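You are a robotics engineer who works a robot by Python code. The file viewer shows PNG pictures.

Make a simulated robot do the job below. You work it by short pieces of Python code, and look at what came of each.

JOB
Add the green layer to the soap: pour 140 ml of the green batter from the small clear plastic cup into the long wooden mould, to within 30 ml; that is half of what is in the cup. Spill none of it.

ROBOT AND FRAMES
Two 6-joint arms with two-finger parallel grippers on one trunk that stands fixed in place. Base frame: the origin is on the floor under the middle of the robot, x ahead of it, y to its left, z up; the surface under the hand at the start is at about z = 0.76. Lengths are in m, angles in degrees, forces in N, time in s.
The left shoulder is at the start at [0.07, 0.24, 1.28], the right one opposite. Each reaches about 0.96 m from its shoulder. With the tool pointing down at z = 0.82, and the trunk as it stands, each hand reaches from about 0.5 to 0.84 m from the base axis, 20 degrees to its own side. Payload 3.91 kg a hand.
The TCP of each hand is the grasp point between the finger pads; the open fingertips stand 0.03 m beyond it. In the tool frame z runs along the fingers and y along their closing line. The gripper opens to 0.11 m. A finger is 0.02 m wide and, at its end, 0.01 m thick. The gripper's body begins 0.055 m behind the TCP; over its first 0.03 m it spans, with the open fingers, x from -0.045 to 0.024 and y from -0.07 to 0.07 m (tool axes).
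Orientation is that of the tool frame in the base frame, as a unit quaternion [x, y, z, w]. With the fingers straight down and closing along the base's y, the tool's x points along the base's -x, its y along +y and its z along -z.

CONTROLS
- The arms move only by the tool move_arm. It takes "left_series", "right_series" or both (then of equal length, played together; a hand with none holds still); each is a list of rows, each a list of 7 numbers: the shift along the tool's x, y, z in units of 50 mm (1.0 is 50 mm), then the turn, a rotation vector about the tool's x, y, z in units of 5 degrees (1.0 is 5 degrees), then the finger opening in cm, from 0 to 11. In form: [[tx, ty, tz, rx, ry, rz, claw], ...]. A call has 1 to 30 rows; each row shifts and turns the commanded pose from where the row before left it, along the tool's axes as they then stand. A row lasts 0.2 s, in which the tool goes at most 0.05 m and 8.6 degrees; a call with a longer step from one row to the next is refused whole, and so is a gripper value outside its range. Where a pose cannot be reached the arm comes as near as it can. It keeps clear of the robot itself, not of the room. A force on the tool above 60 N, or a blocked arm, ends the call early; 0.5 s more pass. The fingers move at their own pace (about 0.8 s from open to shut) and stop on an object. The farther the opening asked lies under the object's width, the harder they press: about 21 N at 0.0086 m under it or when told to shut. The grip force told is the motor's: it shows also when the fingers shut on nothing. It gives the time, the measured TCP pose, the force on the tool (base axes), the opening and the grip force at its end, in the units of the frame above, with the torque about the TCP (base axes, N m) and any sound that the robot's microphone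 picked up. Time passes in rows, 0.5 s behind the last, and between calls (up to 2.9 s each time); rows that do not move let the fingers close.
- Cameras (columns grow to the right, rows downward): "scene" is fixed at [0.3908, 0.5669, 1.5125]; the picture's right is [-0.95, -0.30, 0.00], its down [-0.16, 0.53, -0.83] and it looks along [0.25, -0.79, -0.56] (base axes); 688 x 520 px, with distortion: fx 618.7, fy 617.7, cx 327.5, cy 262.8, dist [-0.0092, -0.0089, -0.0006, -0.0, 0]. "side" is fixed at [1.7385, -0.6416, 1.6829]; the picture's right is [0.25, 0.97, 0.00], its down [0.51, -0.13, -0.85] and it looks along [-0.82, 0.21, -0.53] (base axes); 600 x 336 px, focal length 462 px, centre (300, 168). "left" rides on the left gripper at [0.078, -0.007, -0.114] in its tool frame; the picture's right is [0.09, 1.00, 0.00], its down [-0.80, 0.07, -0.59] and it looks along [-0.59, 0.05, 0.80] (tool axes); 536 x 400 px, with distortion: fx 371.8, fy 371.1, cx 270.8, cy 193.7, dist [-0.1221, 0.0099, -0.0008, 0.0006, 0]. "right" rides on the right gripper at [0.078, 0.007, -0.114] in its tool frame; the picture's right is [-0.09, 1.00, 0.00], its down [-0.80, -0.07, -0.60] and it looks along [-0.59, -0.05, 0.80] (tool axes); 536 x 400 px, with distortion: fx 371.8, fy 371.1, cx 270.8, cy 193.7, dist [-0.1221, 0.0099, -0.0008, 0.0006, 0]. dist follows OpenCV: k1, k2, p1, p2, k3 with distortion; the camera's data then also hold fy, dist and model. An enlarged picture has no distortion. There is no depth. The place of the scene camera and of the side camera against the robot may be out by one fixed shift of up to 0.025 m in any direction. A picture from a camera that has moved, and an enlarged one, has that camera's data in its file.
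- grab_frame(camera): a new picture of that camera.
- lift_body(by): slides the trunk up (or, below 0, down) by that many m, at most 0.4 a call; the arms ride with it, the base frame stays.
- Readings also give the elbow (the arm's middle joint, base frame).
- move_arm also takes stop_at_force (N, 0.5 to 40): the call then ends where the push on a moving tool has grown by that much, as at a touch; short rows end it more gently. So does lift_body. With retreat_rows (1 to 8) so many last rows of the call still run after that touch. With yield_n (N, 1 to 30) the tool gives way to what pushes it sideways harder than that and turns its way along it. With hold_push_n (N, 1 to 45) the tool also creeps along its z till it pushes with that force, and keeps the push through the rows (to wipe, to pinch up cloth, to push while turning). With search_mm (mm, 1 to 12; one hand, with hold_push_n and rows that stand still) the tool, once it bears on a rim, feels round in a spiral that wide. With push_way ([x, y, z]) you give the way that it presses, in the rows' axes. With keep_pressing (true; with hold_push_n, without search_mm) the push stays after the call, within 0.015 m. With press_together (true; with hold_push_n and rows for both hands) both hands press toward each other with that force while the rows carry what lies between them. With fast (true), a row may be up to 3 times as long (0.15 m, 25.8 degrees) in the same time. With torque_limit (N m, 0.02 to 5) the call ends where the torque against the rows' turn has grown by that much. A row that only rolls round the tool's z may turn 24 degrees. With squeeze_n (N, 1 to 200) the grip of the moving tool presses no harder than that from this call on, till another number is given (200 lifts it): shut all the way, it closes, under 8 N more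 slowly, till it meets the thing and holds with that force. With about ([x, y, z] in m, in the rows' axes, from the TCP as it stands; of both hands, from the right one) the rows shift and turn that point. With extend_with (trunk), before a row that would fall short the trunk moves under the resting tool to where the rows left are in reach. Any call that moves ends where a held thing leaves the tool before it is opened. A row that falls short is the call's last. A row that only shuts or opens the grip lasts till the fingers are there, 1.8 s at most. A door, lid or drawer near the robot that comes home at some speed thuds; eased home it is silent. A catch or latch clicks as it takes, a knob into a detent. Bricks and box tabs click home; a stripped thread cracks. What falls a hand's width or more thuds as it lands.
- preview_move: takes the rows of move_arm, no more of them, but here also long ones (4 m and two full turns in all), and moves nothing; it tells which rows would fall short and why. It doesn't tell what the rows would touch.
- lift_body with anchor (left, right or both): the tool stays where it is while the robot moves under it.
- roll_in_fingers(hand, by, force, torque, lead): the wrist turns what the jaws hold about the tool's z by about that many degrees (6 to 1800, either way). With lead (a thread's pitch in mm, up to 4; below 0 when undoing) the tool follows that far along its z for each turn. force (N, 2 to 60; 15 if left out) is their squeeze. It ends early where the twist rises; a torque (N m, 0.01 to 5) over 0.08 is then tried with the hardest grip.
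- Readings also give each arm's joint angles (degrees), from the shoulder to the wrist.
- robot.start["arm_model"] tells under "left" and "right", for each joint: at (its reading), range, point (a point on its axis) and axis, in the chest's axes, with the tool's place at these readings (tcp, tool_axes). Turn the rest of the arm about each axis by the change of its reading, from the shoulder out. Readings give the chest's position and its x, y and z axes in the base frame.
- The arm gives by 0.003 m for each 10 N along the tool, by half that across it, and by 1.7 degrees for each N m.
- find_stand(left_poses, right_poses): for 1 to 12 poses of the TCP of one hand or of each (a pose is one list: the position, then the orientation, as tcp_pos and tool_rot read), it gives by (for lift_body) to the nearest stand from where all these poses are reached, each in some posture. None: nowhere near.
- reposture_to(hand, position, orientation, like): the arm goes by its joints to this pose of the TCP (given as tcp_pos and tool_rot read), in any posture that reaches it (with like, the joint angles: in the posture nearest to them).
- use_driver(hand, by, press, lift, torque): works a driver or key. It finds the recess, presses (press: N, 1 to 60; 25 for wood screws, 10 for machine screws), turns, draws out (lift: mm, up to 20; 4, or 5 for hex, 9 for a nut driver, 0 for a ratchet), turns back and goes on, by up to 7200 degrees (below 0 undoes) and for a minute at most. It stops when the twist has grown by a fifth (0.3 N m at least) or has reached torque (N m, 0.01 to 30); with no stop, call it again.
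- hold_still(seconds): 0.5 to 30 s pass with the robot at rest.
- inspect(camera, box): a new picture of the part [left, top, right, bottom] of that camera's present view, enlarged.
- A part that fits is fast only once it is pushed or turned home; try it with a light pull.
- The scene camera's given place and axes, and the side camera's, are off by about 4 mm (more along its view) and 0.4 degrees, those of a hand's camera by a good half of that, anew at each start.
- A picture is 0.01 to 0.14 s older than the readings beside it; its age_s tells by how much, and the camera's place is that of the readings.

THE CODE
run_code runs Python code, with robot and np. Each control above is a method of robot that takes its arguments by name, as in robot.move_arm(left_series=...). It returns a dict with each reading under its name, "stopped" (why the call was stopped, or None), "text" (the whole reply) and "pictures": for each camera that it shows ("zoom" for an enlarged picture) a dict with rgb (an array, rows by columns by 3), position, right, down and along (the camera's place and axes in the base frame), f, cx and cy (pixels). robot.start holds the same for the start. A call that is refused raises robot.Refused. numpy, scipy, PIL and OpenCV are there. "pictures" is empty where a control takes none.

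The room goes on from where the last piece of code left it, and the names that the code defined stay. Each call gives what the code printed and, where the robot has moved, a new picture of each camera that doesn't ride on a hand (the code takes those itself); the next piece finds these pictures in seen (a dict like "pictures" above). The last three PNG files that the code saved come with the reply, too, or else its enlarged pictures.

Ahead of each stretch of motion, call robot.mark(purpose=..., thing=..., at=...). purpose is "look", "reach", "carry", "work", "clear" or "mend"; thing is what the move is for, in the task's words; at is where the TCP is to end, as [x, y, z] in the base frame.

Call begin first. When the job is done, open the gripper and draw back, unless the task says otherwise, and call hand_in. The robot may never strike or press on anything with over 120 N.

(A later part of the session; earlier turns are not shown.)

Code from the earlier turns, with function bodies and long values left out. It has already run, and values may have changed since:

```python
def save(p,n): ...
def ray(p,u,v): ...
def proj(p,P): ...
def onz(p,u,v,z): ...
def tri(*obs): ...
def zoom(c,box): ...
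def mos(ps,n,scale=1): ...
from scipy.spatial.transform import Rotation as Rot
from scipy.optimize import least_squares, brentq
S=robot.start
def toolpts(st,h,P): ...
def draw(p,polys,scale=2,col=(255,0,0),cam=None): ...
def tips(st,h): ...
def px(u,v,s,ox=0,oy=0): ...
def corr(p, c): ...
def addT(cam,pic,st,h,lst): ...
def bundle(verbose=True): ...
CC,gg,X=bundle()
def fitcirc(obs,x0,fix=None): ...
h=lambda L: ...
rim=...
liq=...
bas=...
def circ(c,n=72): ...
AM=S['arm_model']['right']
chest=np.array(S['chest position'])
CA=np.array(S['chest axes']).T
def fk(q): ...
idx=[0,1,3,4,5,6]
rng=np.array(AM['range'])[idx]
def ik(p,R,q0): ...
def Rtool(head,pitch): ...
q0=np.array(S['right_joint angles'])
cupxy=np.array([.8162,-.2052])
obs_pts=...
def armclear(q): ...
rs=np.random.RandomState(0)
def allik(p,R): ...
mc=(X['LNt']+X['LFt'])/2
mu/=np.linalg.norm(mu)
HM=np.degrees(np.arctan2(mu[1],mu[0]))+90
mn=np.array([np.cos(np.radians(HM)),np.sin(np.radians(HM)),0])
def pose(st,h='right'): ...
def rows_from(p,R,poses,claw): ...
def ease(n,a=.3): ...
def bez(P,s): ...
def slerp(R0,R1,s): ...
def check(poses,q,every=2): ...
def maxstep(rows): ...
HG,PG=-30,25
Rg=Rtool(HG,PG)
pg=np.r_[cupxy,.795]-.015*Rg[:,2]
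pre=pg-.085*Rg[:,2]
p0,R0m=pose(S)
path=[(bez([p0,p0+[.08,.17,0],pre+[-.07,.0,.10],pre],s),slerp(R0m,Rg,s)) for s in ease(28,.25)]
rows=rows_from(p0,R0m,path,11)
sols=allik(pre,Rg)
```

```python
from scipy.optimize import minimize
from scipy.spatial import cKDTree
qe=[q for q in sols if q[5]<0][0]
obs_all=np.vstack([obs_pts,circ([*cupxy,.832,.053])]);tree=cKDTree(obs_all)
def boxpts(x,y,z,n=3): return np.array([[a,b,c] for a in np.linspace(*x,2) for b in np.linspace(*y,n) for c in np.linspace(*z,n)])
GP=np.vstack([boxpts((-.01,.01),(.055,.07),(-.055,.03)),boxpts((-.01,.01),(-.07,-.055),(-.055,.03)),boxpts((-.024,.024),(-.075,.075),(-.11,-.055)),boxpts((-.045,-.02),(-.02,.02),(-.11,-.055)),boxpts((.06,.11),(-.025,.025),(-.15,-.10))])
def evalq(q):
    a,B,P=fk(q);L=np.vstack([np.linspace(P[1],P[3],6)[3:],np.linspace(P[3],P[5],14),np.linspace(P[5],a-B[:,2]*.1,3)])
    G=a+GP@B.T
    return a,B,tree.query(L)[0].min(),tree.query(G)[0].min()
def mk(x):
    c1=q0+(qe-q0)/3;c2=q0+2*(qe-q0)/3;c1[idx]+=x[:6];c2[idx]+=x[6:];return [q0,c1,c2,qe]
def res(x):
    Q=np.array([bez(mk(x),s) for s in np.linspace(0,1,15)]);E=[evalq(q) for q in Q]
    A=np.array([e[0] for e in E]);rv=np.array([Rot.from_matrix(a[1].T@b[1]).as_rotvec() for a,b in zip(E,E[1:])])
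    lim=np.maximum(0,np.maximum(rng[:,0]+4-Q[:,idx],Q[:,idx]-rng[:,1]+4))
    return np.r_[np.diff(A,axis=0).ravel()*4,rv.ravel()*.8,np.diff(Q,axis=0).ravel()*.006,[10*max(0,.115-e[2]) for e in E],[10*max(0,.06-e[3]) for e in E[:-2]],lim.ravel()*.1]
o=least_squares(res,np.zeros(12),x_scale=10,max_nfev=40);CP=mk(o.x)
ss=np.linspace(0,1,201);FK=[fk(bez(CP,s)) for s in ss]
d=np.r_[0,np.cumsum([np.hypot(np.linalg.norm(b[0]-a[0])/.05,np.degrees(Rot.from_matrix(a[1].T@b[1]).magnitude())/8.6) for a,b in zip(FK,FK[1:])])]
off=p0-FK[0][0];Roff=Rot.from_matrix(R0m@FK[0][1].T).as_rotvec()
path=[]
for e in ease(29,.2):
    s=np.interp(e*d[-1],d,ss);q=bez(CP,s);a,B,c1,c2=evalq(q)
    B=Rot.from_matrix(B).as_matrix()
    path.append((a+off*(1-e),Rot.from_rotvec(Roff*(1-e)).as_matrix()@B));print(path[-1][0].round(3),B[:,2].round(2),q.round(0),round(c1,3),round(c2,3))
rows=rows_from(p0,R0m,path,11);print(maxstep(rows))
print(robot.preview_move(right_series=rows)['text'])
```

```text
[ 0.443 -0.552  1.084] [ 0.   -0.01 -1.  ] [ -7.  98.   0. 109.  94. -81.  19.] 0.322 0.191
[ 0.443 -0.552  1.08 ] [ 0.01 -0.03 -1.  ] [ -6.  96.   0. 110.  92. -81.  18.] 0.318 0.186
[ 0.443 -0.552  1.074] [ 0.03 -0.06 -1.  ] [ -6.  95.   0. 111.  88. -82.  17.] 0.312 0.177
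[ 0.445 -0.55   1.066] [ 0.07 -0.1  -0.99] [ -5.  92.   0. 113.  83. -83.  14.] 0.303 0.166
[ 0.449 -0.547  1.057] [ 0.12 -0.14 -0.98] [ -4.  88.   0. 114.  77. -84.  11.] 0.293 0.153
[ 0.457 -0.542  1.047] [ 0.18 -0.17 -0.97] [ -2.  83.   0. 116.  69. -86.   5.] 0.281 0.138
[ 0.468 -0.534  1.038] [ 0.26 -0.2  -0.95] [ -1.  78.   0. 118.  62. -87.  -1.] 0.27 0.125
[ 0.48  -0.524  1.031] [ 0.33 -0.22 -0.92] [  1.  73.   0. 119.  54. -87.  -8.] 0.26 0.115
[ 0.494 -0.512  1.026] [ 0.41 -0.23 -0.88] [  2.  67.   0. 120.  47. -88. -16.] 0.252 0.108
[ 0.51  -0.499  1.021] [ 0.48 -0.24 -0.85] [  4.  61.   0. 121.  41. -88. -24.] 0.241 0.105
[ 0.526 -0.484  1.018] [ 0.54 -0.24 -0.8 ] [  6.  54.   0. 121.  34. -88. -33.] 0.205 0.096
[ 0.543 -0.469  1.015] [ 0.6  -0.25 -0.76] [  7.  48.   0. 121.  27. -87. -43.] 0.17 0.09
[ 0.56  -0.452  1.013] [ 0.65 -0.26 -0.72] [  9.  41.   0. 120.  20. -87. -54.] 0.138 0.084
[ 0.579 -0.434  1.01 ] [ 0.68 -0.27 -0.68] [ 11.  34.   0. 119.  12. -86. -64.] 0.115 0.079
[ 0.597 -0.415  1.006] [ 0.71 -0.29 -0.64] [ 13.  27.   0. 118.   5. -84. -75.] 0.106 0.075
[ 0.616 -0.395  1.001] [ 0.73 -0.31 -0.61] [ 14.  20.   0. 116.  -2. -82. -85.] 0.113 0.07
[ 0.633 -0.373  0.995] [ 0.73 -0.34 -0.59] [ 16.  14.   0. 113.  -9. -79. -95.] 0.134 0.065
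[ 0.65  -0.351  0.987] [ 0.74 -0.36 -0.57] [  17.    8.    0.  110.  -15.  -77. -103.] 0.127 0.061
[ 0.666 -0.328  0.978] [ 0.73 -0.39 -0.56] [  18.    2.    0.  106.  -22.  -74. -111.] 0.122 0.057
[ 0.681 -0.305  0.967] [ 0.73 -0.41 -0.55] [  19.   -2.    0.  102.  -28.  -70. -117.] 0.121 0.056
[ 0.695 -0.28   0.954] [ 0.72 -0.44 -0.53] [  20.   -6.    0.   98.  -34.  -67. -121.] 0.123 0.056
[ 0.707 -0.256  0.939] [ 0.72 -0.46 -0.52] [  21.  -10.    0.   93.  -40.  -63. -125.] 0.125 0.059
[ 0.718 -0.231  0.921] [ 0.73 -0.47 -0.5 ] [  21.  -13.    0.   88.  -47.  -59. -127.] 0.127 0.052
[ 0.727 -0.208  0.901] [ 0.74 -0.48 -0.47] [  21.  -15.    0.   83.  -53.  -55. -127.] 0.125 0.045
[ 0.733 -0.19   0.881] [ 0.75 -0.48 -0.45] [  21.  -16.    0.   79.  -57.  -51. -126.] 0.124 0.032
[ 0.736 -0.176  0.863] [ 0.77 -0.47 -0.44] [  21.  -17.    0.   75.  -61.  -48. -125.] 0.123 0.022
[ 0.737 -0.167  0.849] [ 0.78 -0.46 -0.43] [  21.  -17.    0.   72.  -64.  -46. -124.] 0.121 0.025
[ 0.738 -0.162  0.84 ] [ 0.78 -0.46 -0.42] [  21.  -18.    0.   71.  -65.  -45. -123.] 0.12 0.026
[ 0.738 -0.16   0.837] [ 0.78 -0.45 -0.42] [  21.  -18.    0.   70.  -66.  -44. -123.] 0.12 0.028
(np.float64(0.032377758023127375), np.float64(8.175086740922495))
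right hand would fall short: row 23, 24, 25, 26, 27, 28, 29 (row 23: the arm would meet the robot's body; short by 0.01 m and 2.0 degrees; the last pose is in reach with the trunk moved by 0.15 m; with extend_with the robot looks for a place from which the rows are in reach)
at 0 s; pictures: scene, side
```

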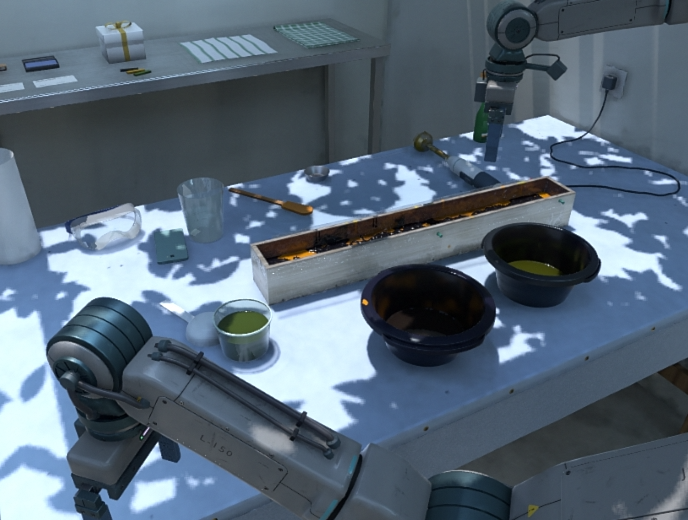

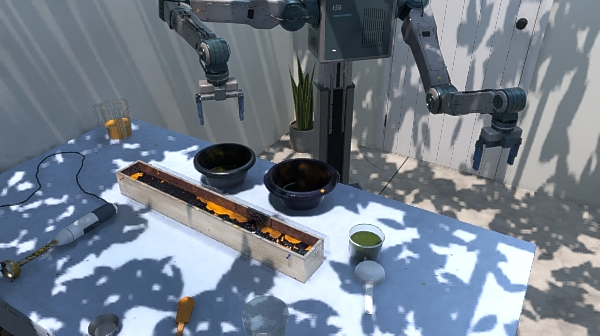

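```python
for pitch in (25,30,33):
  for head in (-10,-15,-20,-25,-30):
    out=[]
    for back in (0,.04,.075):
        R=Rtool(head,pitch);p=np.r_[cupxy,.795]-(.015+back)*R[:,2];q,e=ik(p,R,qe);out.append((q[:2].round(1),round(armclear(q),3)))
    print(pitch,head,out)
fa=zoom('scene',[30,290,450,520]);fb=zoom('side',[380,0,560,140]);mos([fa,fb],'z0.png',1.4)
```

```text
25 -10 [(array([27.5, -6.2]), np.float64(0.037)), (array([21.4, -7.6]), np.float64(0.045)), (array([16.8, -9.1]), np.float64(0.056))]
25 -15 [(array([28.3, -7.6]), np.float64(0.045)), (array([22.3, -9.4]), np.float64(0.055)), (array([ 17.6, -11.3]), np.float64(0.069))]
25 -20 [(array([29.5, -8.9]), np.float64(0.054)), (array([ 23.5, -11.1]), np.float64(0.068)), (array([ 18.8, -13.4]), np.float64(0.083))]
25 -25 [(array([ 30.9, -10.1]), np.float64(0.065)), (array([ 25. , -12.6]), np.float64(0.081)), (array([ 20.4, -15.2]), np.float64(0.099))]
25 -30 [(array([ 32.8, -11.1]), np.float64(0.076)), (array([ 26.9, -13.9]), np.float64(0.093)), (array([ 22.4, -16.7]), np.float64(0.113))]
30 -10 [(array([28.6, -6.1]), np.float64(0.049)), (array([22.9, -7.5]), np.float64(0.058)), (array([18.6, -8.9]), np.float64(0.07))]
30 -15 [(array([29.4, -7.5]), np.float64(0.055)), (array([23.7, -9.3]), np.float64(0.066)), (array([ 19.4, -11.1]), np.float64(0.08))]
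30 -20 [(array([30.4, -8.7]), np.float64(0.063)), (array([ 24.8, -10.9]), np.float64(0.076)), (array([ 20.5, -13.1]), np.float64(0.092))]
30 -25 [(array([31.8, -9.8]), np.float64(0.072)), (array([ 26.2, -12.3]), np.float64(0.087)), (array([ 22. , -14.9]), np.float64(0.105))]
30 -30 [(array([ 33.5, -10.8]), np.float64(0.082)), (array([ 28. , -13.6]), np.float64(0.098)), (array([ 23.9, -16.3]), np.float64(0.118))]
33 -10 [(array([29.4, -6.1]), np.float64(0.057)), (array([24. , -7.4]), np.float64(0.066)), (array([19.9, -8.8]), np.float64(0.078))]
33 -15 [(array([30.2, -7.4]), np.float64(0.061)), (array([24.7, -9.1]), np.float64(0.072)), (array([ 20.7, -10.9]), np.float64(0.086))]
33 -20 [(array([31.2, -8.6]), np.float64(0.068)), (array([ 25.8, -10.7]), np.float64(0.081)), (array([ 21.8, -12.9]), np.float64(0.097))]
33 -25 [(array([32.5, -9.6]), np.float64(0.076)), (array([ 27.2, -12.1]), np.float64(0.091)), (array([ 23.2, -14.6]), np.float64(0.108))]
33 -30 [(array([ 34.2, -10.6]), np.float64(0.085)), (array([ 28.9, -13.3]), np.float64(0.101)), (array([ 25., -16.]), np.float64(0.12))]
at 0 s; pictures: z0.png
```

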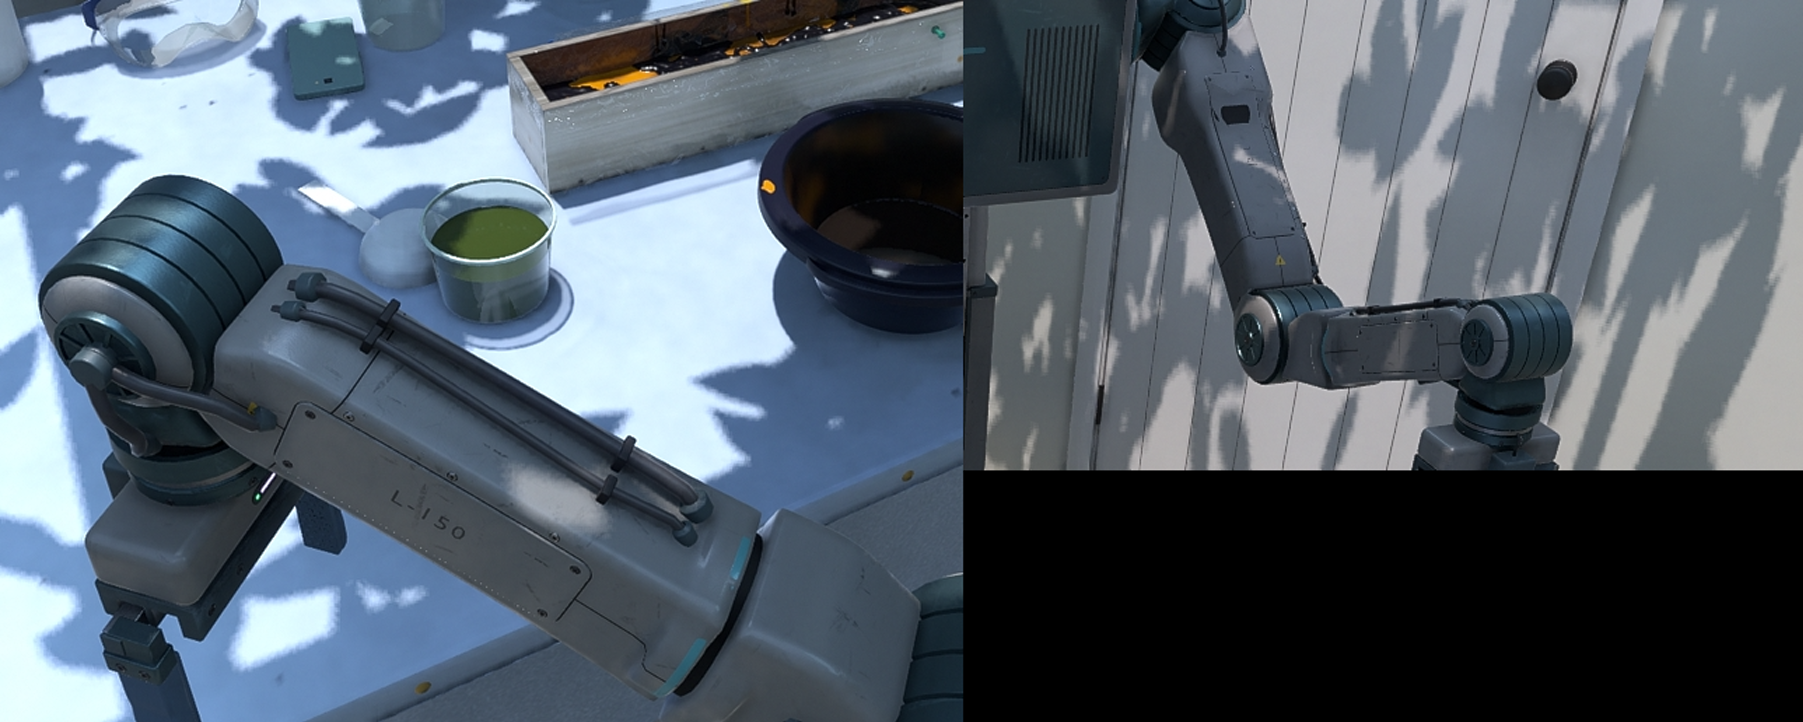

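```python
HG,PG,HP,OFF=-24,30,-14,.017
axp=np.r_[cupxy,.795]
Rg=Rtool(HG,PG);pg=axp-OFF*Rg[:,2];Rp=Rtool(HP,PG);pre=axp-(OFF+.075)*Rp[:,2]
qe,_=ik(pre,Rp,qe);print(qe)
rng_plan=rng.copy();rng_plan[1,0]=-14.8
def res(x):
    Q=np.array([bez(mk(x),s) for s in np.linspace(0,1,21)]);E=[evalq(q) for q in Q]
    A=np.array([e[0] for e in E]);rv=np.array([Rot.from_matrix(a[1].T@b[1]).as_rotvec() for a,b in zip(E,E[1:])])
    lim=np.maximum(0,np.maximum(rng_plan[:,0]+4-Q[:,idx],Q[:,idx]-rng_plan[:,1]+4))
    return np.r_[np.diff(A,axis=0).ravel()*4,rv.ravel()*.8,np.diff(Q,axis=0).ravel()*.006,[10*max(0,.115-e[2]) for e in E[:-3]],[10*max(0,.06-e[3]) for e in E[:-3]],lim.ravel()*.5]
o=least_squares(res,np.zeros(12),x_scale=10,max_nfev=40);CP=mk(o.x)
FK=[fk(bez(CP,s)) for s in ss]
d=np.r_[0,np.cumsum([np.hypot(np.linalg.norm(b[0]-a[0])/.05,np.degrees(Rot.from_matrix(a[1].T@b[1]).magnitude())/8.6) for a,b in zip(FK,FK[1:])])]
path=[]
for e in ease(29,.17):
    s=np.interp(e*d[-1],d,ss);q=bez(CP,s);a,B,c1,c2=evalq(q)
    B=Rot.from_matrix(B).as_matrix()
    path.append((a+off*(1-e),Rot.from_rotvec(Roff*(1-e)).as_matrix()@B));print(path[-1][0].round(3),B[:,2].round(2),q.round(0),round(c1,3),round(c2,3))
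rows=rows_from(p0,R0m,path,11);print(maxstep(rows))
print(robot.preview_move(right_series=rows)['text'])
print(robot.preview_move(right_series=rows_from(p0,R0m,path+[(pg,Rg)],11))['text'])
```

```text
[  18.9877  -10.818     0.       78.8009  -31.8077  -41.0151 -155.2438]
[ 0.443 -0.552  1.084] [ 0.01 -0.01 -1.  ] [ -7.  97.   0. 109.  94. -81.  19.] 0.322 0.191
[ 0.443 -0.551  1.08 ] [ 0.02 -0.03 -1.  ] [ -6.  96.   0. 110.  92. -82.  18.] 0.318 0.186
[ 0.444 -0.55   1.074] [ 0.04 -0.06 -1.  ] [ -5.  94.   0. 111.  88. -82.  16.] 0.311 0.177
[ 0.446 -0.548  1.065] [ 0.08 -0.09 -0.99] [ -4.  91.   0. 113.  82. -84.  12.] 0.302 0.165
[ 0.452 -0.543  1.056] [ 0.13 -0.13 -0.98] [ -3.  87.   0. 115.  75. -85.   8.] 0.292 0.151
[ 0.46  -0.536  1.047] [ 0.2  -0.16 -0.97] [ -2.  82.   0. 117.  68. -86.   2.] 0.28 0.138
[ 0.47  -0.527  1.039] [ 0.27 -0.18 -0.95] [ -0.  77.   0. 118.  62. -87.  -5.] 0.27 0.126
[ 0.481 -0.516  1.032] [ 0.34 -0.2  -0.92] [  1.  72.   0. 120.  55. -88. -12.] 0.262 0.116
[ 0.494 -0.504  1.027] [ 0.41 -0.21 -0.89] [  3.  66.   0. 121.  48. -88. -19.] 0.254 0.11
[ 0.507 -0.49   1.023] [ 0.47 -0.21 -0.85] [  4.  61.   0. 122.  42. -88. -27.] 0.243 0.106
[ 0.52  -0.476  1.02 ] [ 0.54 -0.22 -0.82] [  5.  55.   0. 122.  36. -88. -36.] 0.21 0.098
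[ 0.534 -0.46   1.018] [ 0.59 -0.22 -0.78] [  7.  49.   0. 123.  30. -88. -45.] 0.179 0.092
[ 0.548 -0.444  1.015] [ 0.64 -0.22 -0.74] [  8.  43.   0. 122.  24. -87. -55.] 0.15 0.088
[ 0.563 -0.427  1.013] [ 0.68 -0.23 -0.7 ] [  9.  37.   0. 122.  18. -86. -66.] 0.127 0.085
[ 0.578 -0.41   1.01 ] [ 0.72 -0.23 -0.66] [ 10.  31.   0. 121.  12. -84. -76.] 0.113 0.081
[ 0.593 -0.392  1.006] [ 0.74 -0.24 -0.63] [ 11.  25.   0. 120.   6. -83. -86.] 0.11 0.077
[ 0.608 -0.374  1.001] [ 0.76 -0.24 -0.6 ] [ 13.  19.   0. 118.   1. -80. -97.] 0.12 0.073
[ 0.624 -0.355  0.995] [ 0.77 -0.25 -0.58] [  14.   14.    0.  116.   -4.  -78. -106.] 0.136 0.068
[ 0.639 -0.336  0.986] [ 0.78 -0.26 -0.57] [  15.    9.    0.  113.   -8.  -75. -115.] 0.134 0.063
[ 0.654 -0.316  0.977] [ 0.79 -0.26 -0.55] [  15.    5.    0.  110.  -12.  -71. -124.] 0.126 0.059
[ 0.67  -0.296  0.965] [ 0.8  -0.27 -0.54] [  16.    1.    0.  106.  -16.  -68. -131.] 0.121 0.057
[ 0.685 -0.275  0.951] [ 0.8  -0.26 -0.53] [  17.   -3.    0.  103.  -19.  -64. -138.] 0.118 0.059
[ 0.699 -0.254  0.934] [ 0.81 -0.26 -0.52] [  17.   -5.    0.   98.  -22.  -60. -144.] 0.114 0.059
[ 0.713 -0.234  0.914] [ 0.82 -0.25 -0.52] [  18.   -8.    0.   94.  -25.  -55. -148.] 0.109 0.049
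[ 0.724 -0.215  0.892] [ 0.83 -0.24 -0.51] [  18.   -9.    0.   89.  -28.  -50. -152.] 0.102 0.037
[ 0.732 -0.201  0.872] [ 0.83 -0.23 -0.5 ] [  19.  -10.    0.   85.  -30.  -46. -154.] 0.093 0.026
[ 0.736 -0.192  0.855] [ 0.84 -0.22 -0.5 ] [  19.  -11.    0.   81.  -31.  -43. -155.] 0.086 0.023
[ 0.738 -0.187  0.845] [ 0.84 -0.21 -0.5 ] [  19.  -11.    0.   79.  -32.  -42. -155.] 0.081 0.02
[ 0.739 -0.186  0.841] [ 0.84 -0.21 -0.5 ] [  19.  -11.    0.   79.  -32.  -41. -155.] 0.079 0.02
(np.float64(0.03207028229647471), np.float64(8.116785480474203))
every row is in reach
every row is in reach
at 0 s; pictures: scene, side
```

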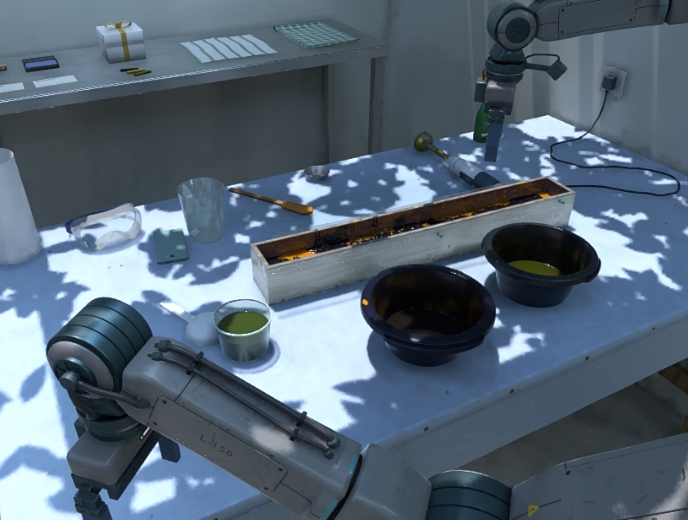

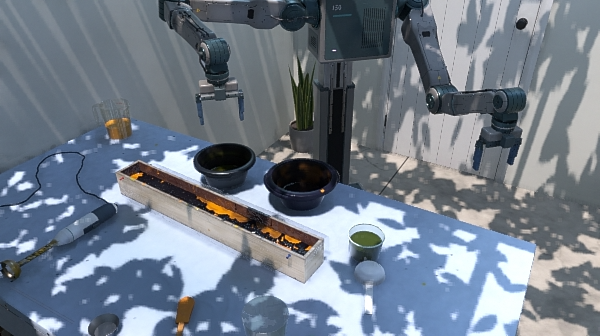

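```python
robot.mark(purpose='reach',thing='small clear plastic cup',at=[float(v) for v in pg])
r=robot.move_arm(right_series=rows);print(r['text'])
print(pose(r)[0]-pre,np.degrees(Rot.from_matrix(pose(r)[1]@Rp.T).as_rotvec()))
st1=r
H1=robot.grab_frame(camera='right')['pictures']['right']
s1=zoom('scene',[200,260,360,380]);d1=zoom('side',[310,160,420,280])
polys=[circ(rim),circ(liq),circ(bas)]+tips(r,'right')
mos([draw(H1,polys,2.5,cam=corr(H1,CC['right']))],'z0.png')
mos([draw(s1,polys,2,cam=corr(s1,CC['scene']))],'z1.png');mos([draw(d1,polys,2,cam=corr(d1,CC['side']))],'z2.png')
```

```text
time: 4.7
left_tcp_pos: [0.725, 0.2376, 0.9644]
left_tool_rot: [0.0, 1.0, 0.0, 0.0]
left_wrist_force: [-0.7, 0.2, 0.3]
left_wrist_torque: [0.02, -0.01, 0.03]
left_grip_width: 0.1098
left_grasp_force: 0.0
left_joint angles: [48.0, -0.1, 0.0, 67.8, -0.1, -115.6, 0.0]
left_elbow: [0.3861, 0.2366, 1.0223]
right_tcp_pos: [0.5702, -0.415, 1.0133]
right_tool_rot: [-0.619, 0.674, -0.351, 0.2]
right_wrist_force: [0.4, -0.1, -0.2]
right_wrist_torque: [0.02, 0.01, 0.04]
right_grip_width: 0.11
right_grasp_force: 0.1
right_joint angles: [-50.6, 146.1, 0.0, 122.3, 9.8, -45.9, 48.5]
right_elbow: [0.3462, -0.4706, 1.4808]
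right hand out of reach, approached as far as the arm can: row 15 (row 15: joint 2 at its end (1 is at the shoulder); short by 0.008 m and 2.0 degrees)
right joints allow a turn about the tool's z of: [120.0, -220.0]
trunk travel left (down, up): [-0.775, 0.165]
chest position: [0.0042, -0.0005, 1.2797]
chest axes: [[1.0, 0.0, -0.0037], [0.0, 1.0, 0.0007], [0.0037, -0.0007, 1.0]]
[-0.1687 -0.2291  0.1723] [ 63.1148  -7.0567 -48.963 ]
at 5 s; pictures: scene, side, z0.png, z1.png, z2.png
```

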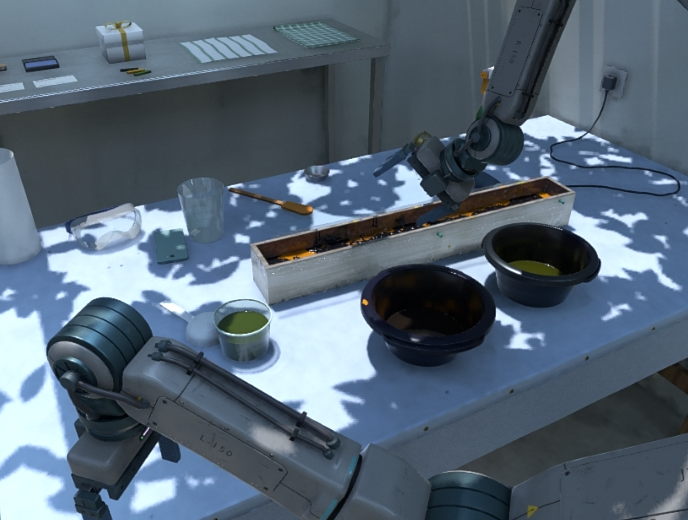

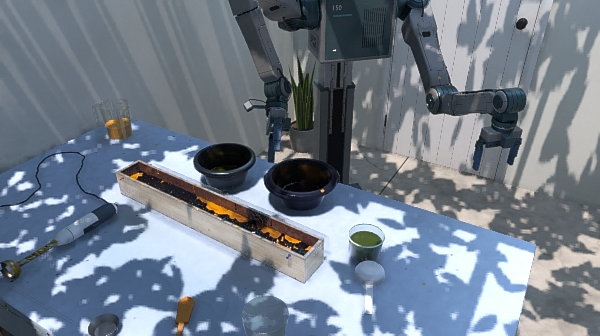

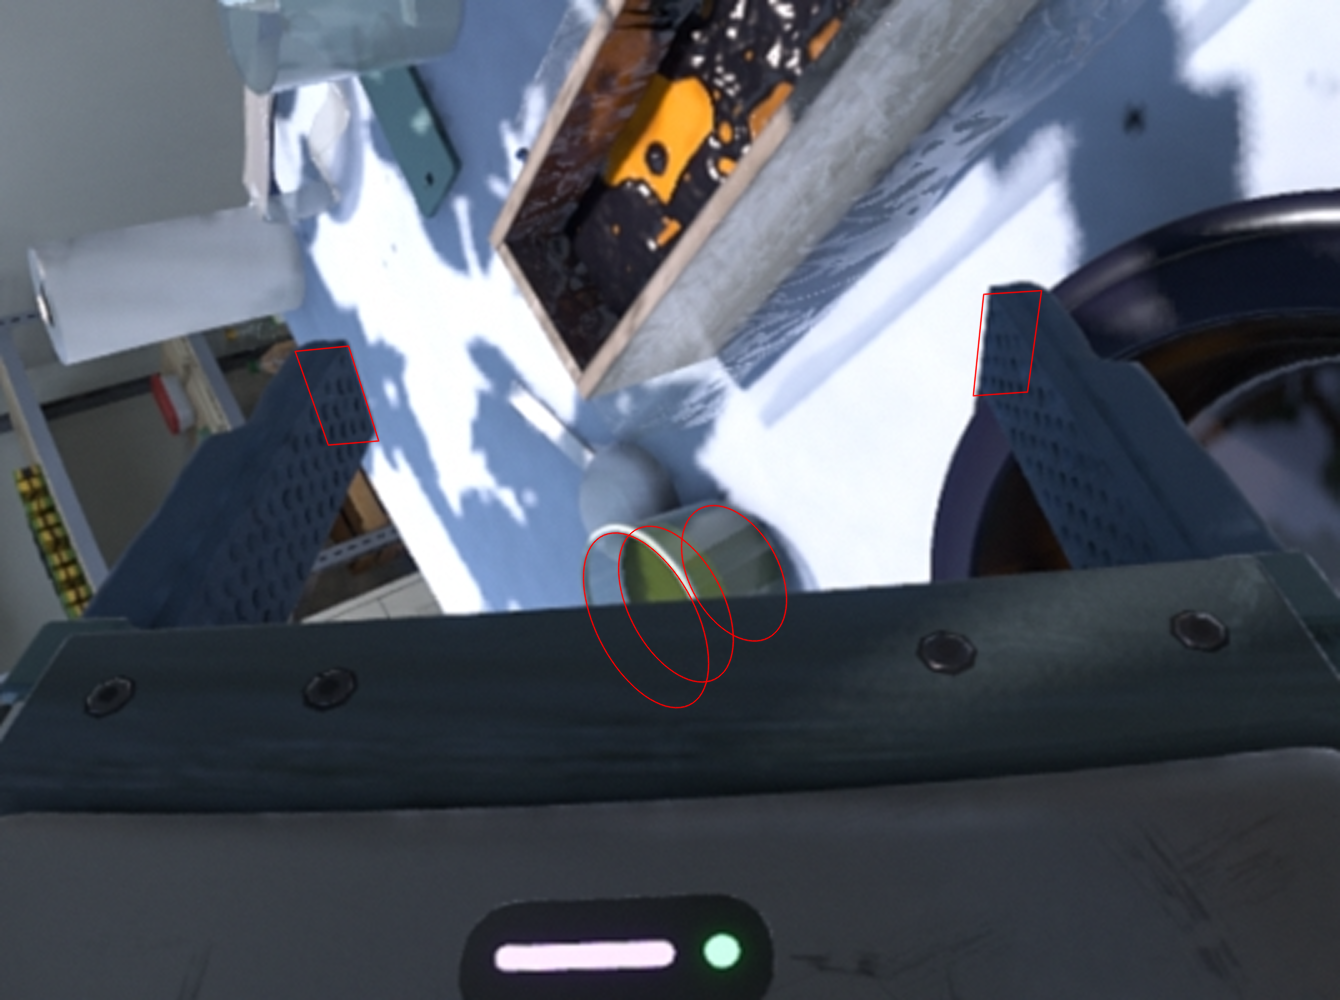

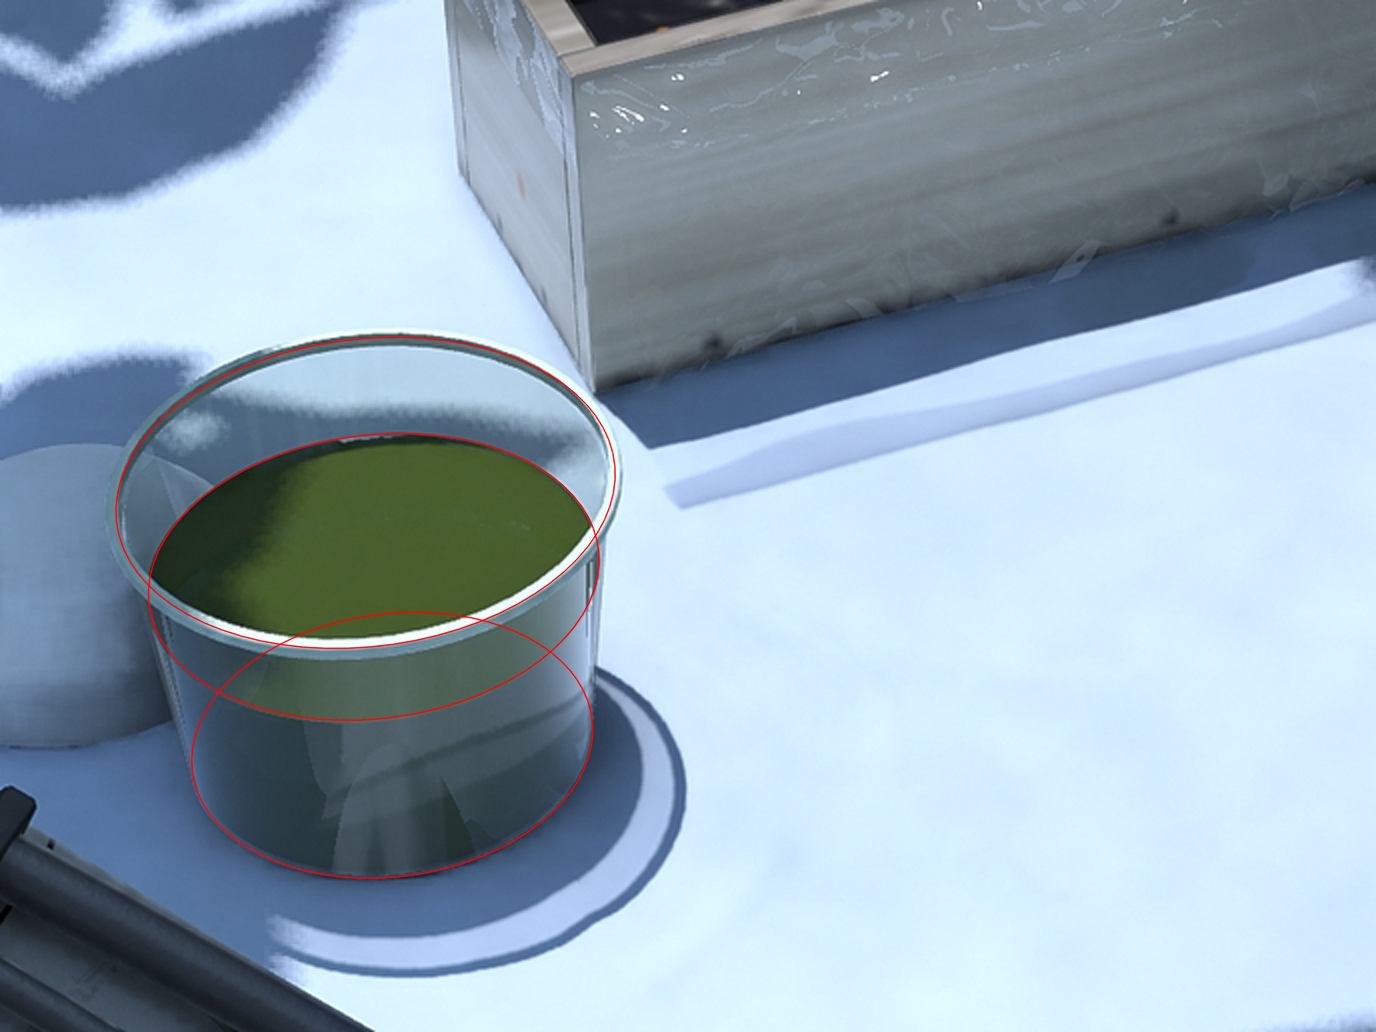

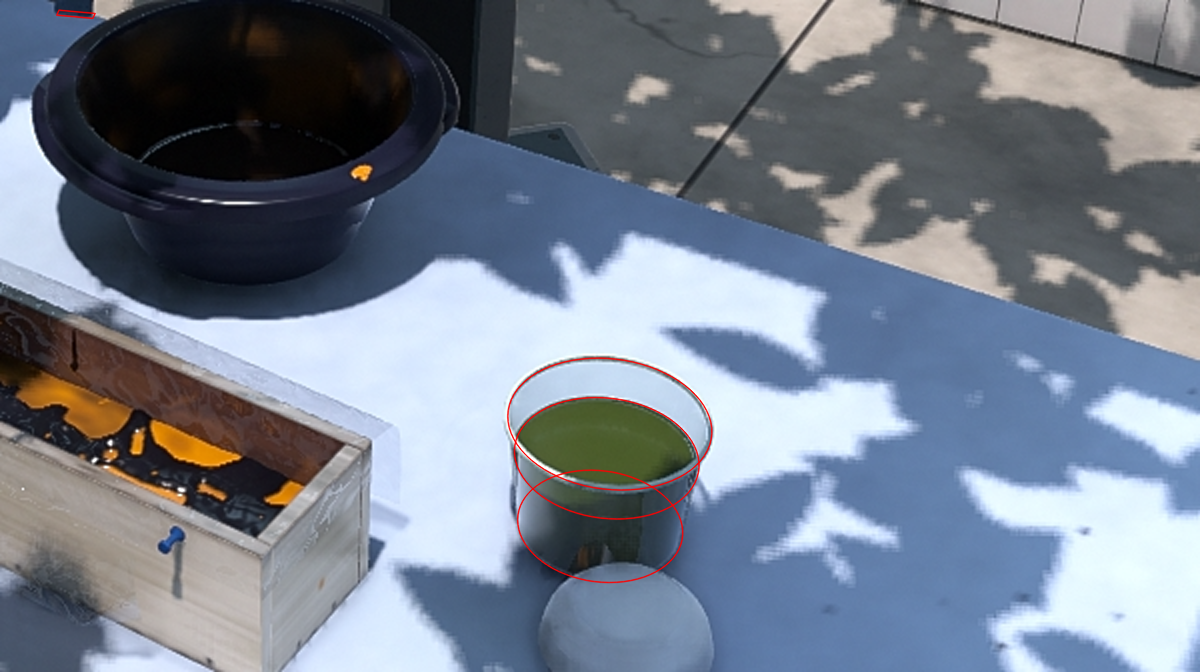

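```python
qc=np.array(r['right_joint angles'])
cands=[bez(CP,s) for s in (.55,.65,.75)]
for p,R in [(np.array([.70,-.24,1.0]),Rtool(-14,30)),(np.array([.68,-.28,1.02]),Rtool(-14,30)),(np.array([.72,-.21,.96]),Rtool(-14,30))]:
    cands.append(ik(p,R,qe)[0])
for qt in cands:
    a0=fk(qc)[0];a1=fk(qt)[0];u=(a1-a0)/np.linalg.norm(a1-a0)
    print(qt.round(0))
    for s in np.linspace(0,1,9):
        q=qc+(qt-qc)*s;a,B,c1,c2=evalq(q);t=np.clip((a-a0)@u,0,np.linalg.norm(a1-a0))
        print('   ',a.round(3),'dev',np.linalg.norm(a-a0-t*u).round(3),'elb',fk(q)[2][3].round(2),round(c1,3),round(c2,3))
```

```text
[ 12.  25.   0. 120.   6. -82. -88.]
    [ 0.568 -0.414  1.017] dev 0.0 elb [ 0.35 -0.47  1.48] 0.229 0.087
    [ 0.568 -0.478  1.058] dev 0.076 elb [ 0.27 -0.55  1.46] 0.255 0.133
    [ 0.554 -0.532  1.08 ] dev 0.134 elb [ 0.19 -0.61  1.41] 0.266 0.158
    [ 0.536 -0.568  1.081] dev 0.17 elb [ 0.12 -0.64  1.34] 0.26 0.157
    [ 0.522 -0.582  1.066] dev 0.181 elb [ 0.08 -0.65  1.24] 0.244 0.142
    [ 0.52  -0.571  1.04 ] dev 0.166 elb [ 0.06 -0.63  1.14] 0.222 0.118
    [ 0.533 -0.534  1.014] dev 0.125 elb [ 0.07 -0.58  1.04] 0.205 0.101
    [ 0.559 -0.472  1.   ] dev 0.061 elb [ 0.11 -0.5   0.97] 0.141 0.082
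    [ 0.593 -0.389  1.007] dev 0.0 elb [ 0.16 -0.41  0.92] 0.111 0.077
[  14.   12.    0.  115.   -5.  -77. -110.]
    [ 0.568 -0.414  1.017] dev 0.0 elb [ 0.35 -0.47  1.48] 0.229 0.087
    [ 0.569 -0.483  1.058] dev 0.081 elb [ 0.26 -0.56  1.46] 0.254 0.136
    [ 0.556 -0.54   1.078] dev 0.141 elb [ 0.18 -0.62  1.4 ] 0.261 0.155
    [ 0.539 -0.578  1.074] dev 0.176 elb [ 0.11 -0.65  1.31] 0.25 0.151
    [ 0.527 -0.591  1.051] dev 0.184 elb [ 0.07 -0.64  1.2 ] 0.226 0.13
    [ 0.53  -0.573  1.019] dev 0.164 elb [ 0.06 -0.6   1.09] 0.197 0.099
    [ 0.551 -0.526  0.99 ] dev 0.116 elb [ 0.08 -0.53  0.99] 0.161 0.078
    [ 0.586 -0.449  0.977] dev 0.056 elb [ 0.13 -0.44  0.93] 0.115 0.068
    [ 0.628 -0.348  0.993] dev 0.0 elb [ 0.19 -0.33  0.9 ] 0.141 0.066
[  16.    2.    0.  108.  -15.  -69. -129.]
    [ 0.568 -0.414  1.017] dev 0.0 elb [ 0.35 -0.47  1.48] 0.229 0.087
    [ 0.573 -0.489  1.059] dev 0.086 elb [ 0.26 -0.56  1.45] 0.254 0.14
    [ 0.56  -0.552  1.075] dev 0.15 elb [ 0.17 -0.62  1.39] 0.257 0.152
    [ 0.543 -0.594  1.066] dev 0.188 elb [ 0.1  -0.65  1.29] 0.239 0.147
    [ 0.533 -0.605  1.034] dev 0.195 elb [ 0.06 -0.63  1.17] 0.205 0.119
    [ 0.541 -0.582  0.992] dev 0.172 elb [ 0.05 -0.58  1.05] 0.167 0.079
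    [ 0.57  -0.521  0.956] dev 0.123 elb [ 0.09 -0.49  0.96] 0.126 0.047
    [ 0.615 -0.425  0.944] dev 0.076 elb [ 0.14 -0.38  0.9 ] 0.114 0.052
    [ 0.664 -0.302  0.97 ] dev 0.0 elb [ 0.2  -0.26  0.89] 0.123 0.057
[  21.   -7.    0.  104.  -19.  -66. -169.]
    [ 0.568 -0.414  1.017] dev 0.0 elb [ 0.35 -0.47  1.48] 0.229 0.087
    [ 0.575 -0.494  1.062] dev 0.092 elb [ 0.25 -0.57  1.45] 0.257 0.146
    [ 0.562 -0.56   1.078] dev 0.159 elb [ 0.16 -0.63  1.38] 0.258 0.159
    [ 0.546 -0.602  1.065] dev 0.195 elb [ 0.09 -0.65  1.26] 0.236 0.155
    [ 0.54  -0.609  1.028] dev 0.197 elb [ 0.05 -0.62  1.14] 0.197 0.123
    [ 0.556 -0.574  0.983] dev 0.165 elb [ 0.06 -0.56  1.02] 0.159 0.09
    [ 0.595 -0.498  0.951] dev 0.11 elb [ 0.11 -0.45  0.93] 0.107 0.061
    [ 0.649 -0.383  0.952] dev 0.075 elb [ 0.17 -0.33  0.89] 0.117 0.078
    [ 0.7  -0.24  1.  ] dev 0.0 elb [ 0.23 -0.19  0.91] 0.137 0.13
[  20.    0.    0.  109.  -13.  -71. -169.]
    [ 0.568 -0.414  1.017] dev 0.0 elb [ 0.35 -0.47  1.48] 0.229 0.087
    [ 0.572 -0.489  1.062] dev 0.088 elb [ 0.25 -0.56  1.45] 0.257 0.146
    [ 0.56  -0.551  1.081] dev 0.151 elb [ 0.16 -0.63  1.38] 0.262 0.162
    [ 0.544 -0.59   1.073] dev 0.186 elb [ 0.09 -0.65  1.28] 0.246 0.162
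    [ 0.538 -0.598  1.044] dev 0.188 elb [ 0.06 -0.63  1.16] 0.215 0.14
    [ 0.551 -0.57   1.007] dev 0.157 elb [ 0.06 -0.57  1.04] 0.183 0.112
    [ 0.584 -0.504  0.98 ] dev 0.099 elb [ 0.1  -0.48  0.95] 0.125 0.091
    [ 0.632 -0.405  0.98 ] dev 0.058 elb [ 0.17 -0.37  0.9 ] 0.119 0.103
    [ 0.68 -0.28  1.02] dev 0.0 elb [ 0.23 -0.24  0.9 ] 0.131 0.148
[  21.  -10.    0.   97.  -24.  -58. -167.]
    [ 0.568 -0.414  1.017] dev 0.0 elb [ 0.35 -0.47  1.48] 0.229 0.087
    [ 0.578 -0.498  1.061] dev 0.096 elb [ 0.25 -0.57  1.45] 0.257 0.144
    [ 0.567 -0.571  1.076] dev 0.168 elb [ 0.15 -0.63  1.37] 0.256 0.157
    [ 0.549 -0.618  1.057] dev 0.209 elb [ 0.08 -0.65  1.26] 0.228 0.148
    [ 0.543 -0.627  1.011] dev 0.215 elb [ 0.05 -0.62  1.13] 0.18 0.108
    [ 0.56  -0.589  0.954] dev 0.186 elb [ 0.06 -0.55  1.01] 0.131 0.065
    [ 0.604 -0.503  0.912] dev 0.142 elb [ 0.11 -0.44  0.92] 0.091 0.026
    [ 0.664 -0.372  0.909] dev 0.101 elb [ 0.17 -0.31  0.89] 0.092 0.042
    [ 0.72 -0.21  0.96] dev 0.0 elb [ 0.23 -0.17  0.91] 0.134 0.101
at 5 s; pictures: none, as the robot has not moved
```

```python
print('glass',onz(corr(S['pictures']['side'],CC['side']),120,135,.76))
Rm=Rot.from_matrix(fk(bez(CP,.8))[1]).as_matrix();pm=np.array([.685,-.27,.99])
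qt,e=ik(pm,Rm,bez(CP,.8));E=[evalq(qc+(qt-qc)*s) for s in np.linspace(0,1,21)]
c1,c2=min(e[2] for e in E),min(e[3] for e in E);print(qt.round(0),c1,c2)
gl=onz(corr(S['pictures']['side'],CC['side']),120,135,.76)+[0,0,.2]
cg=min(np.linalg.norm(fk(qc+(qt-qc)*s)[2][3]-gl) for s in np.linspace(0,1,21));print(cg)
if c1>.095 and c2>.045 and cg>.2:
    robot.mark(purpose='mend',thing='small clear plastic cup',at=pm.tolist())
    r=robot.reposture_to(hand='right',position=pm.tolist(),orientation=Rot.from_matrix(Rm).as_quat().tolist(),like=qt.tolist());print(r['text'])
```

```text
glass [-0.152  -0.9522  0.76  ]
[  20.   -3.    0.  106.  -19.  -69. -139.] 0.1044360478405377 0.049951413410659916
0.4239660747700465
Traceback (most recent call last):
  File "code18", line 10, in <module>
    r=robot.reposture_to(hand='right',position=pm.tolist(),orientation=Rot.from_matrix(Rm).as_quat().tolist(),like=qt.tolist());print(r['text'])
Refused: it found no way there; nothing moved
at 5 s; pictures: scene, side
```

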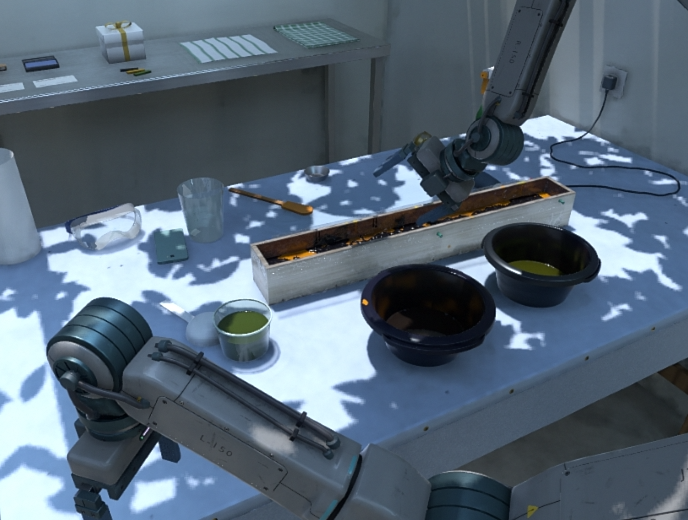

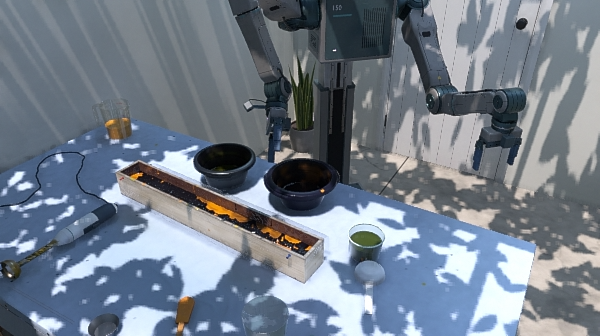

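```python
def jl(qt):
    E=[evalq(qc+(qt-qc)*s) for s in np.linspace(0,1,31)];A=np.array([e[0] for e in E]);L=np.linalg.norm(A[-1]-A[0]);u=(A[-1]-A[0])/L
    t=np.clip((A-A[0])@u,0,L);dev=np.linalg.norm(A-A[0]-t[:,None]*u,axis=1).max()
    dev2=np.linalg.norm(A-np.linspace(A[0],A[-1],31),axis=1).max()
    return np.array([dev,dev2,min(A[0,2],A[-1,2])-A[:,2].min(),min(e[2] for e in E),min(e[3] for e in E)])
print(jl(qt))
for s,pm in [(.7,[.645,-.325,1.005]),(.62,[.615,-.365,1.01]),(.55,[.593,-.395,1.01])]:
    pm=np.array(pm);Rm=Rot.from_matrix(fk(bez(CP,s))[1]).as_matrix();qt,e=ik(pm,Rm,bez(CP,s));v=jl(qt);print(qt.round(0),v)
    if v[3]>.095 and v[4]>.05:
        try:
            robot.mark(purpose='mend',thing='small clear plastic cup',at=pm.tolist())
            r=robot.reposture_to(hand='right',position=pm.tolist(),orientation=Rot.from_matrix(Rm).as_quat().tolist(),like=qt.tolist());print(r['text']);break
        except robot.Refused as ex: print(ex)
```

```text
[0.2024 0.2861 0.0409 0.1044 0.0488]
[  17.    7.    0.  113.  -10.  -77. -120.] [0.1889 0.2411 0.0245 0.1125 0.0676]
it found no way there; nothing moved
[  14.   17.    0.  118.   -1.  -80. -103.] [0.1827 0.2124 0.0136 0.1128 0.0723]
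it found no way there; nothing moved
[ 12.  26.   0. 119.   7. -82. -87.] [0.1813 0.1945 0.0067 0.1093 0.0739]
it found no way there; nothing moved
at 5 s; pictures: scene, side
```

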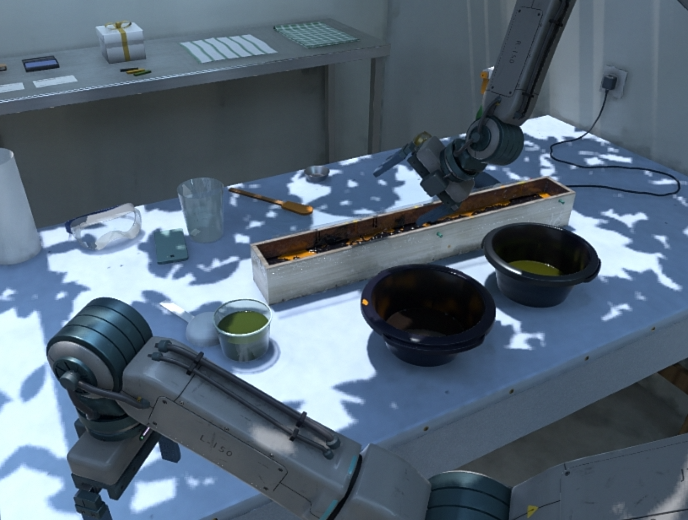

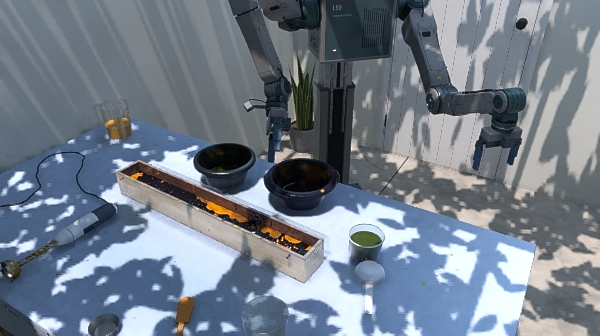

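```python
pc,Rc=pose(r)
for pm,f in [([.59,-.43,1.01],.15),([.58,-.47,1.015],.12),([.57,-.51,1.02],.1),([.56,-.55,1.03],.05)]:
    pm=np.array(pm);Rm=slerp(Rc,Rp,f);qt,e=ik(pm,Rm,bez(CP,.5));v=jl(qt);print(qt.round(0),e,v)
    if v[3]>.095 and v[4]>.05 and e<1e-4:
        try:
            robot.mark(purpose='mend',thing='small clear plastic cup',at=pm.tolist())
            r=robot.reposture_to(hand='right',position=pm.tolist(),orientation=Rot.from_matrix(Rm).as_quat().tolist(),like=qt.tolist());print(r['text']);break
        except robot.Refused as ex: print(ex)
```

```text
[ 11.  34.   0. 118.  13. -81. -85.] 4.2056986797084835e-15 [0.1835 0.1859 0.0021 0.1143 0.0808]
time: 5.8
left_tcp_pos: [0.7246, 0.2376, 0.9647]
left_tool_rot: [0.0, 1.0, 0.0, 0.0]
left_wrist_force: [0.6, -0.2, -0.9]
left_wrist_torque: [-0.02, 0.0, -0.01]
left_grip_width: 0.1098
left_grasp_force: 0.1
left_joint angles: [48.0, -0.1, 0.0, 67.9, -0.1, -115.7, 0.0]
left_elbow: [0.3861, 0.2366, 1.0223]
right_tcp_pos: [0.59, -0.4307, 1.01]
right_tool_rot: [0.679, -0.603, 0.385, -0.164]
right_wrist_force: [-0.1, 0.6, -0.2]
right_wrist_torque: [0.04, 0.02, 0.0]
right_grip_width: 0.11
right_grasp_force: 0.2
right_joint angles: [-52.2, 145.8, 0.0, 118.6, 8.2, -45.3, 37.4]
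right_elbow: [0.3485, -0.4719, 1.4719]
trunk travel left (down, up): [-0.775, 0.165]
chest position: [0.0039, -0.0005, 1.2797]
chest axes: [[1.0, 0.0, -0.0035], [0.0, 1.0, 0.0007], [0.0035, -0.0007, 1.0]]
at 6 s; pictures: scene, side
```

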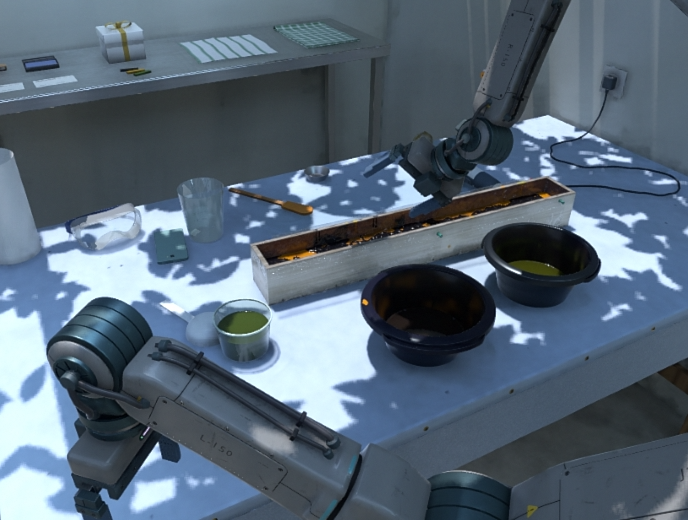

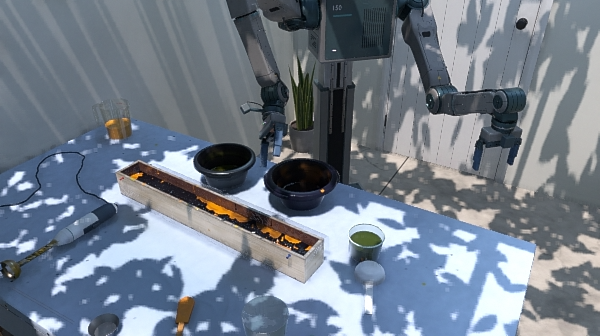

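```python
qc=np.array(r['right_joint angles']);pc,Rc=pose(r)
for j2 in (70,62,55):
    def res(x):
        q=np.array([x[0],j2,0,*x[1:]]);E=[fk(qc+(q-qc)*s) for s in np.linspace(0,1,7)]
        A=np.array([e[0] for e in E]);rv=np.array([Rot.from_matrix(a[1].T@b[1]).as_rotvec() for a,b in zip(E,E[1:])])
        return np.r_[np.diff(A,axis=0).ravel()*2.4*4,rv.ravel()*2.4*.8,(A[-1]-pre)*2,Rot.from_matrix(E[-1][1].T@Rp).as_rotvec()*.4,20*max(0,1.02-A[-1,2])]
    o=least_squares(res,[0,120,12,-70,-50]);qt=np.array([o.x[0],j2,0,*o.x[1:]]);a,B,P=fk(qt)
    print(qt.round(0),a,np.degrees(Rot.from_matrix(Rc.T@B).magnitude()),jl(qt),P[3])
    if j2==62: qT=qt
```

```text
[-24.  70.   0. 127.  -9. -39. -43.] [ 0.5125 -0.4526  1.0195] 27.62454456510704 [0.0437 0.0546 0.     0.1889 0.0838] [ 0.0316 -0.6251  1.1438]
[-21.  62.   0. 128. -11. -42. -50.] [ 0.5114 -0.4465  1.0193] 28.91211137011824 [0.0534 0.0639 0.     0.1849 0.0838] [ 0.0189 -0.6018  1.0934]
[-19.  55.   0. 128. -14. -45. -56.] [ 0.5096 -0.4392  1.0192] 30.03482887695596 [0.063  0.0717 0.     0.1817 0.0838] [ 0.0114 -0.5757  1.0514]
at 6 s; pictures: none, as the robot has not moved
```

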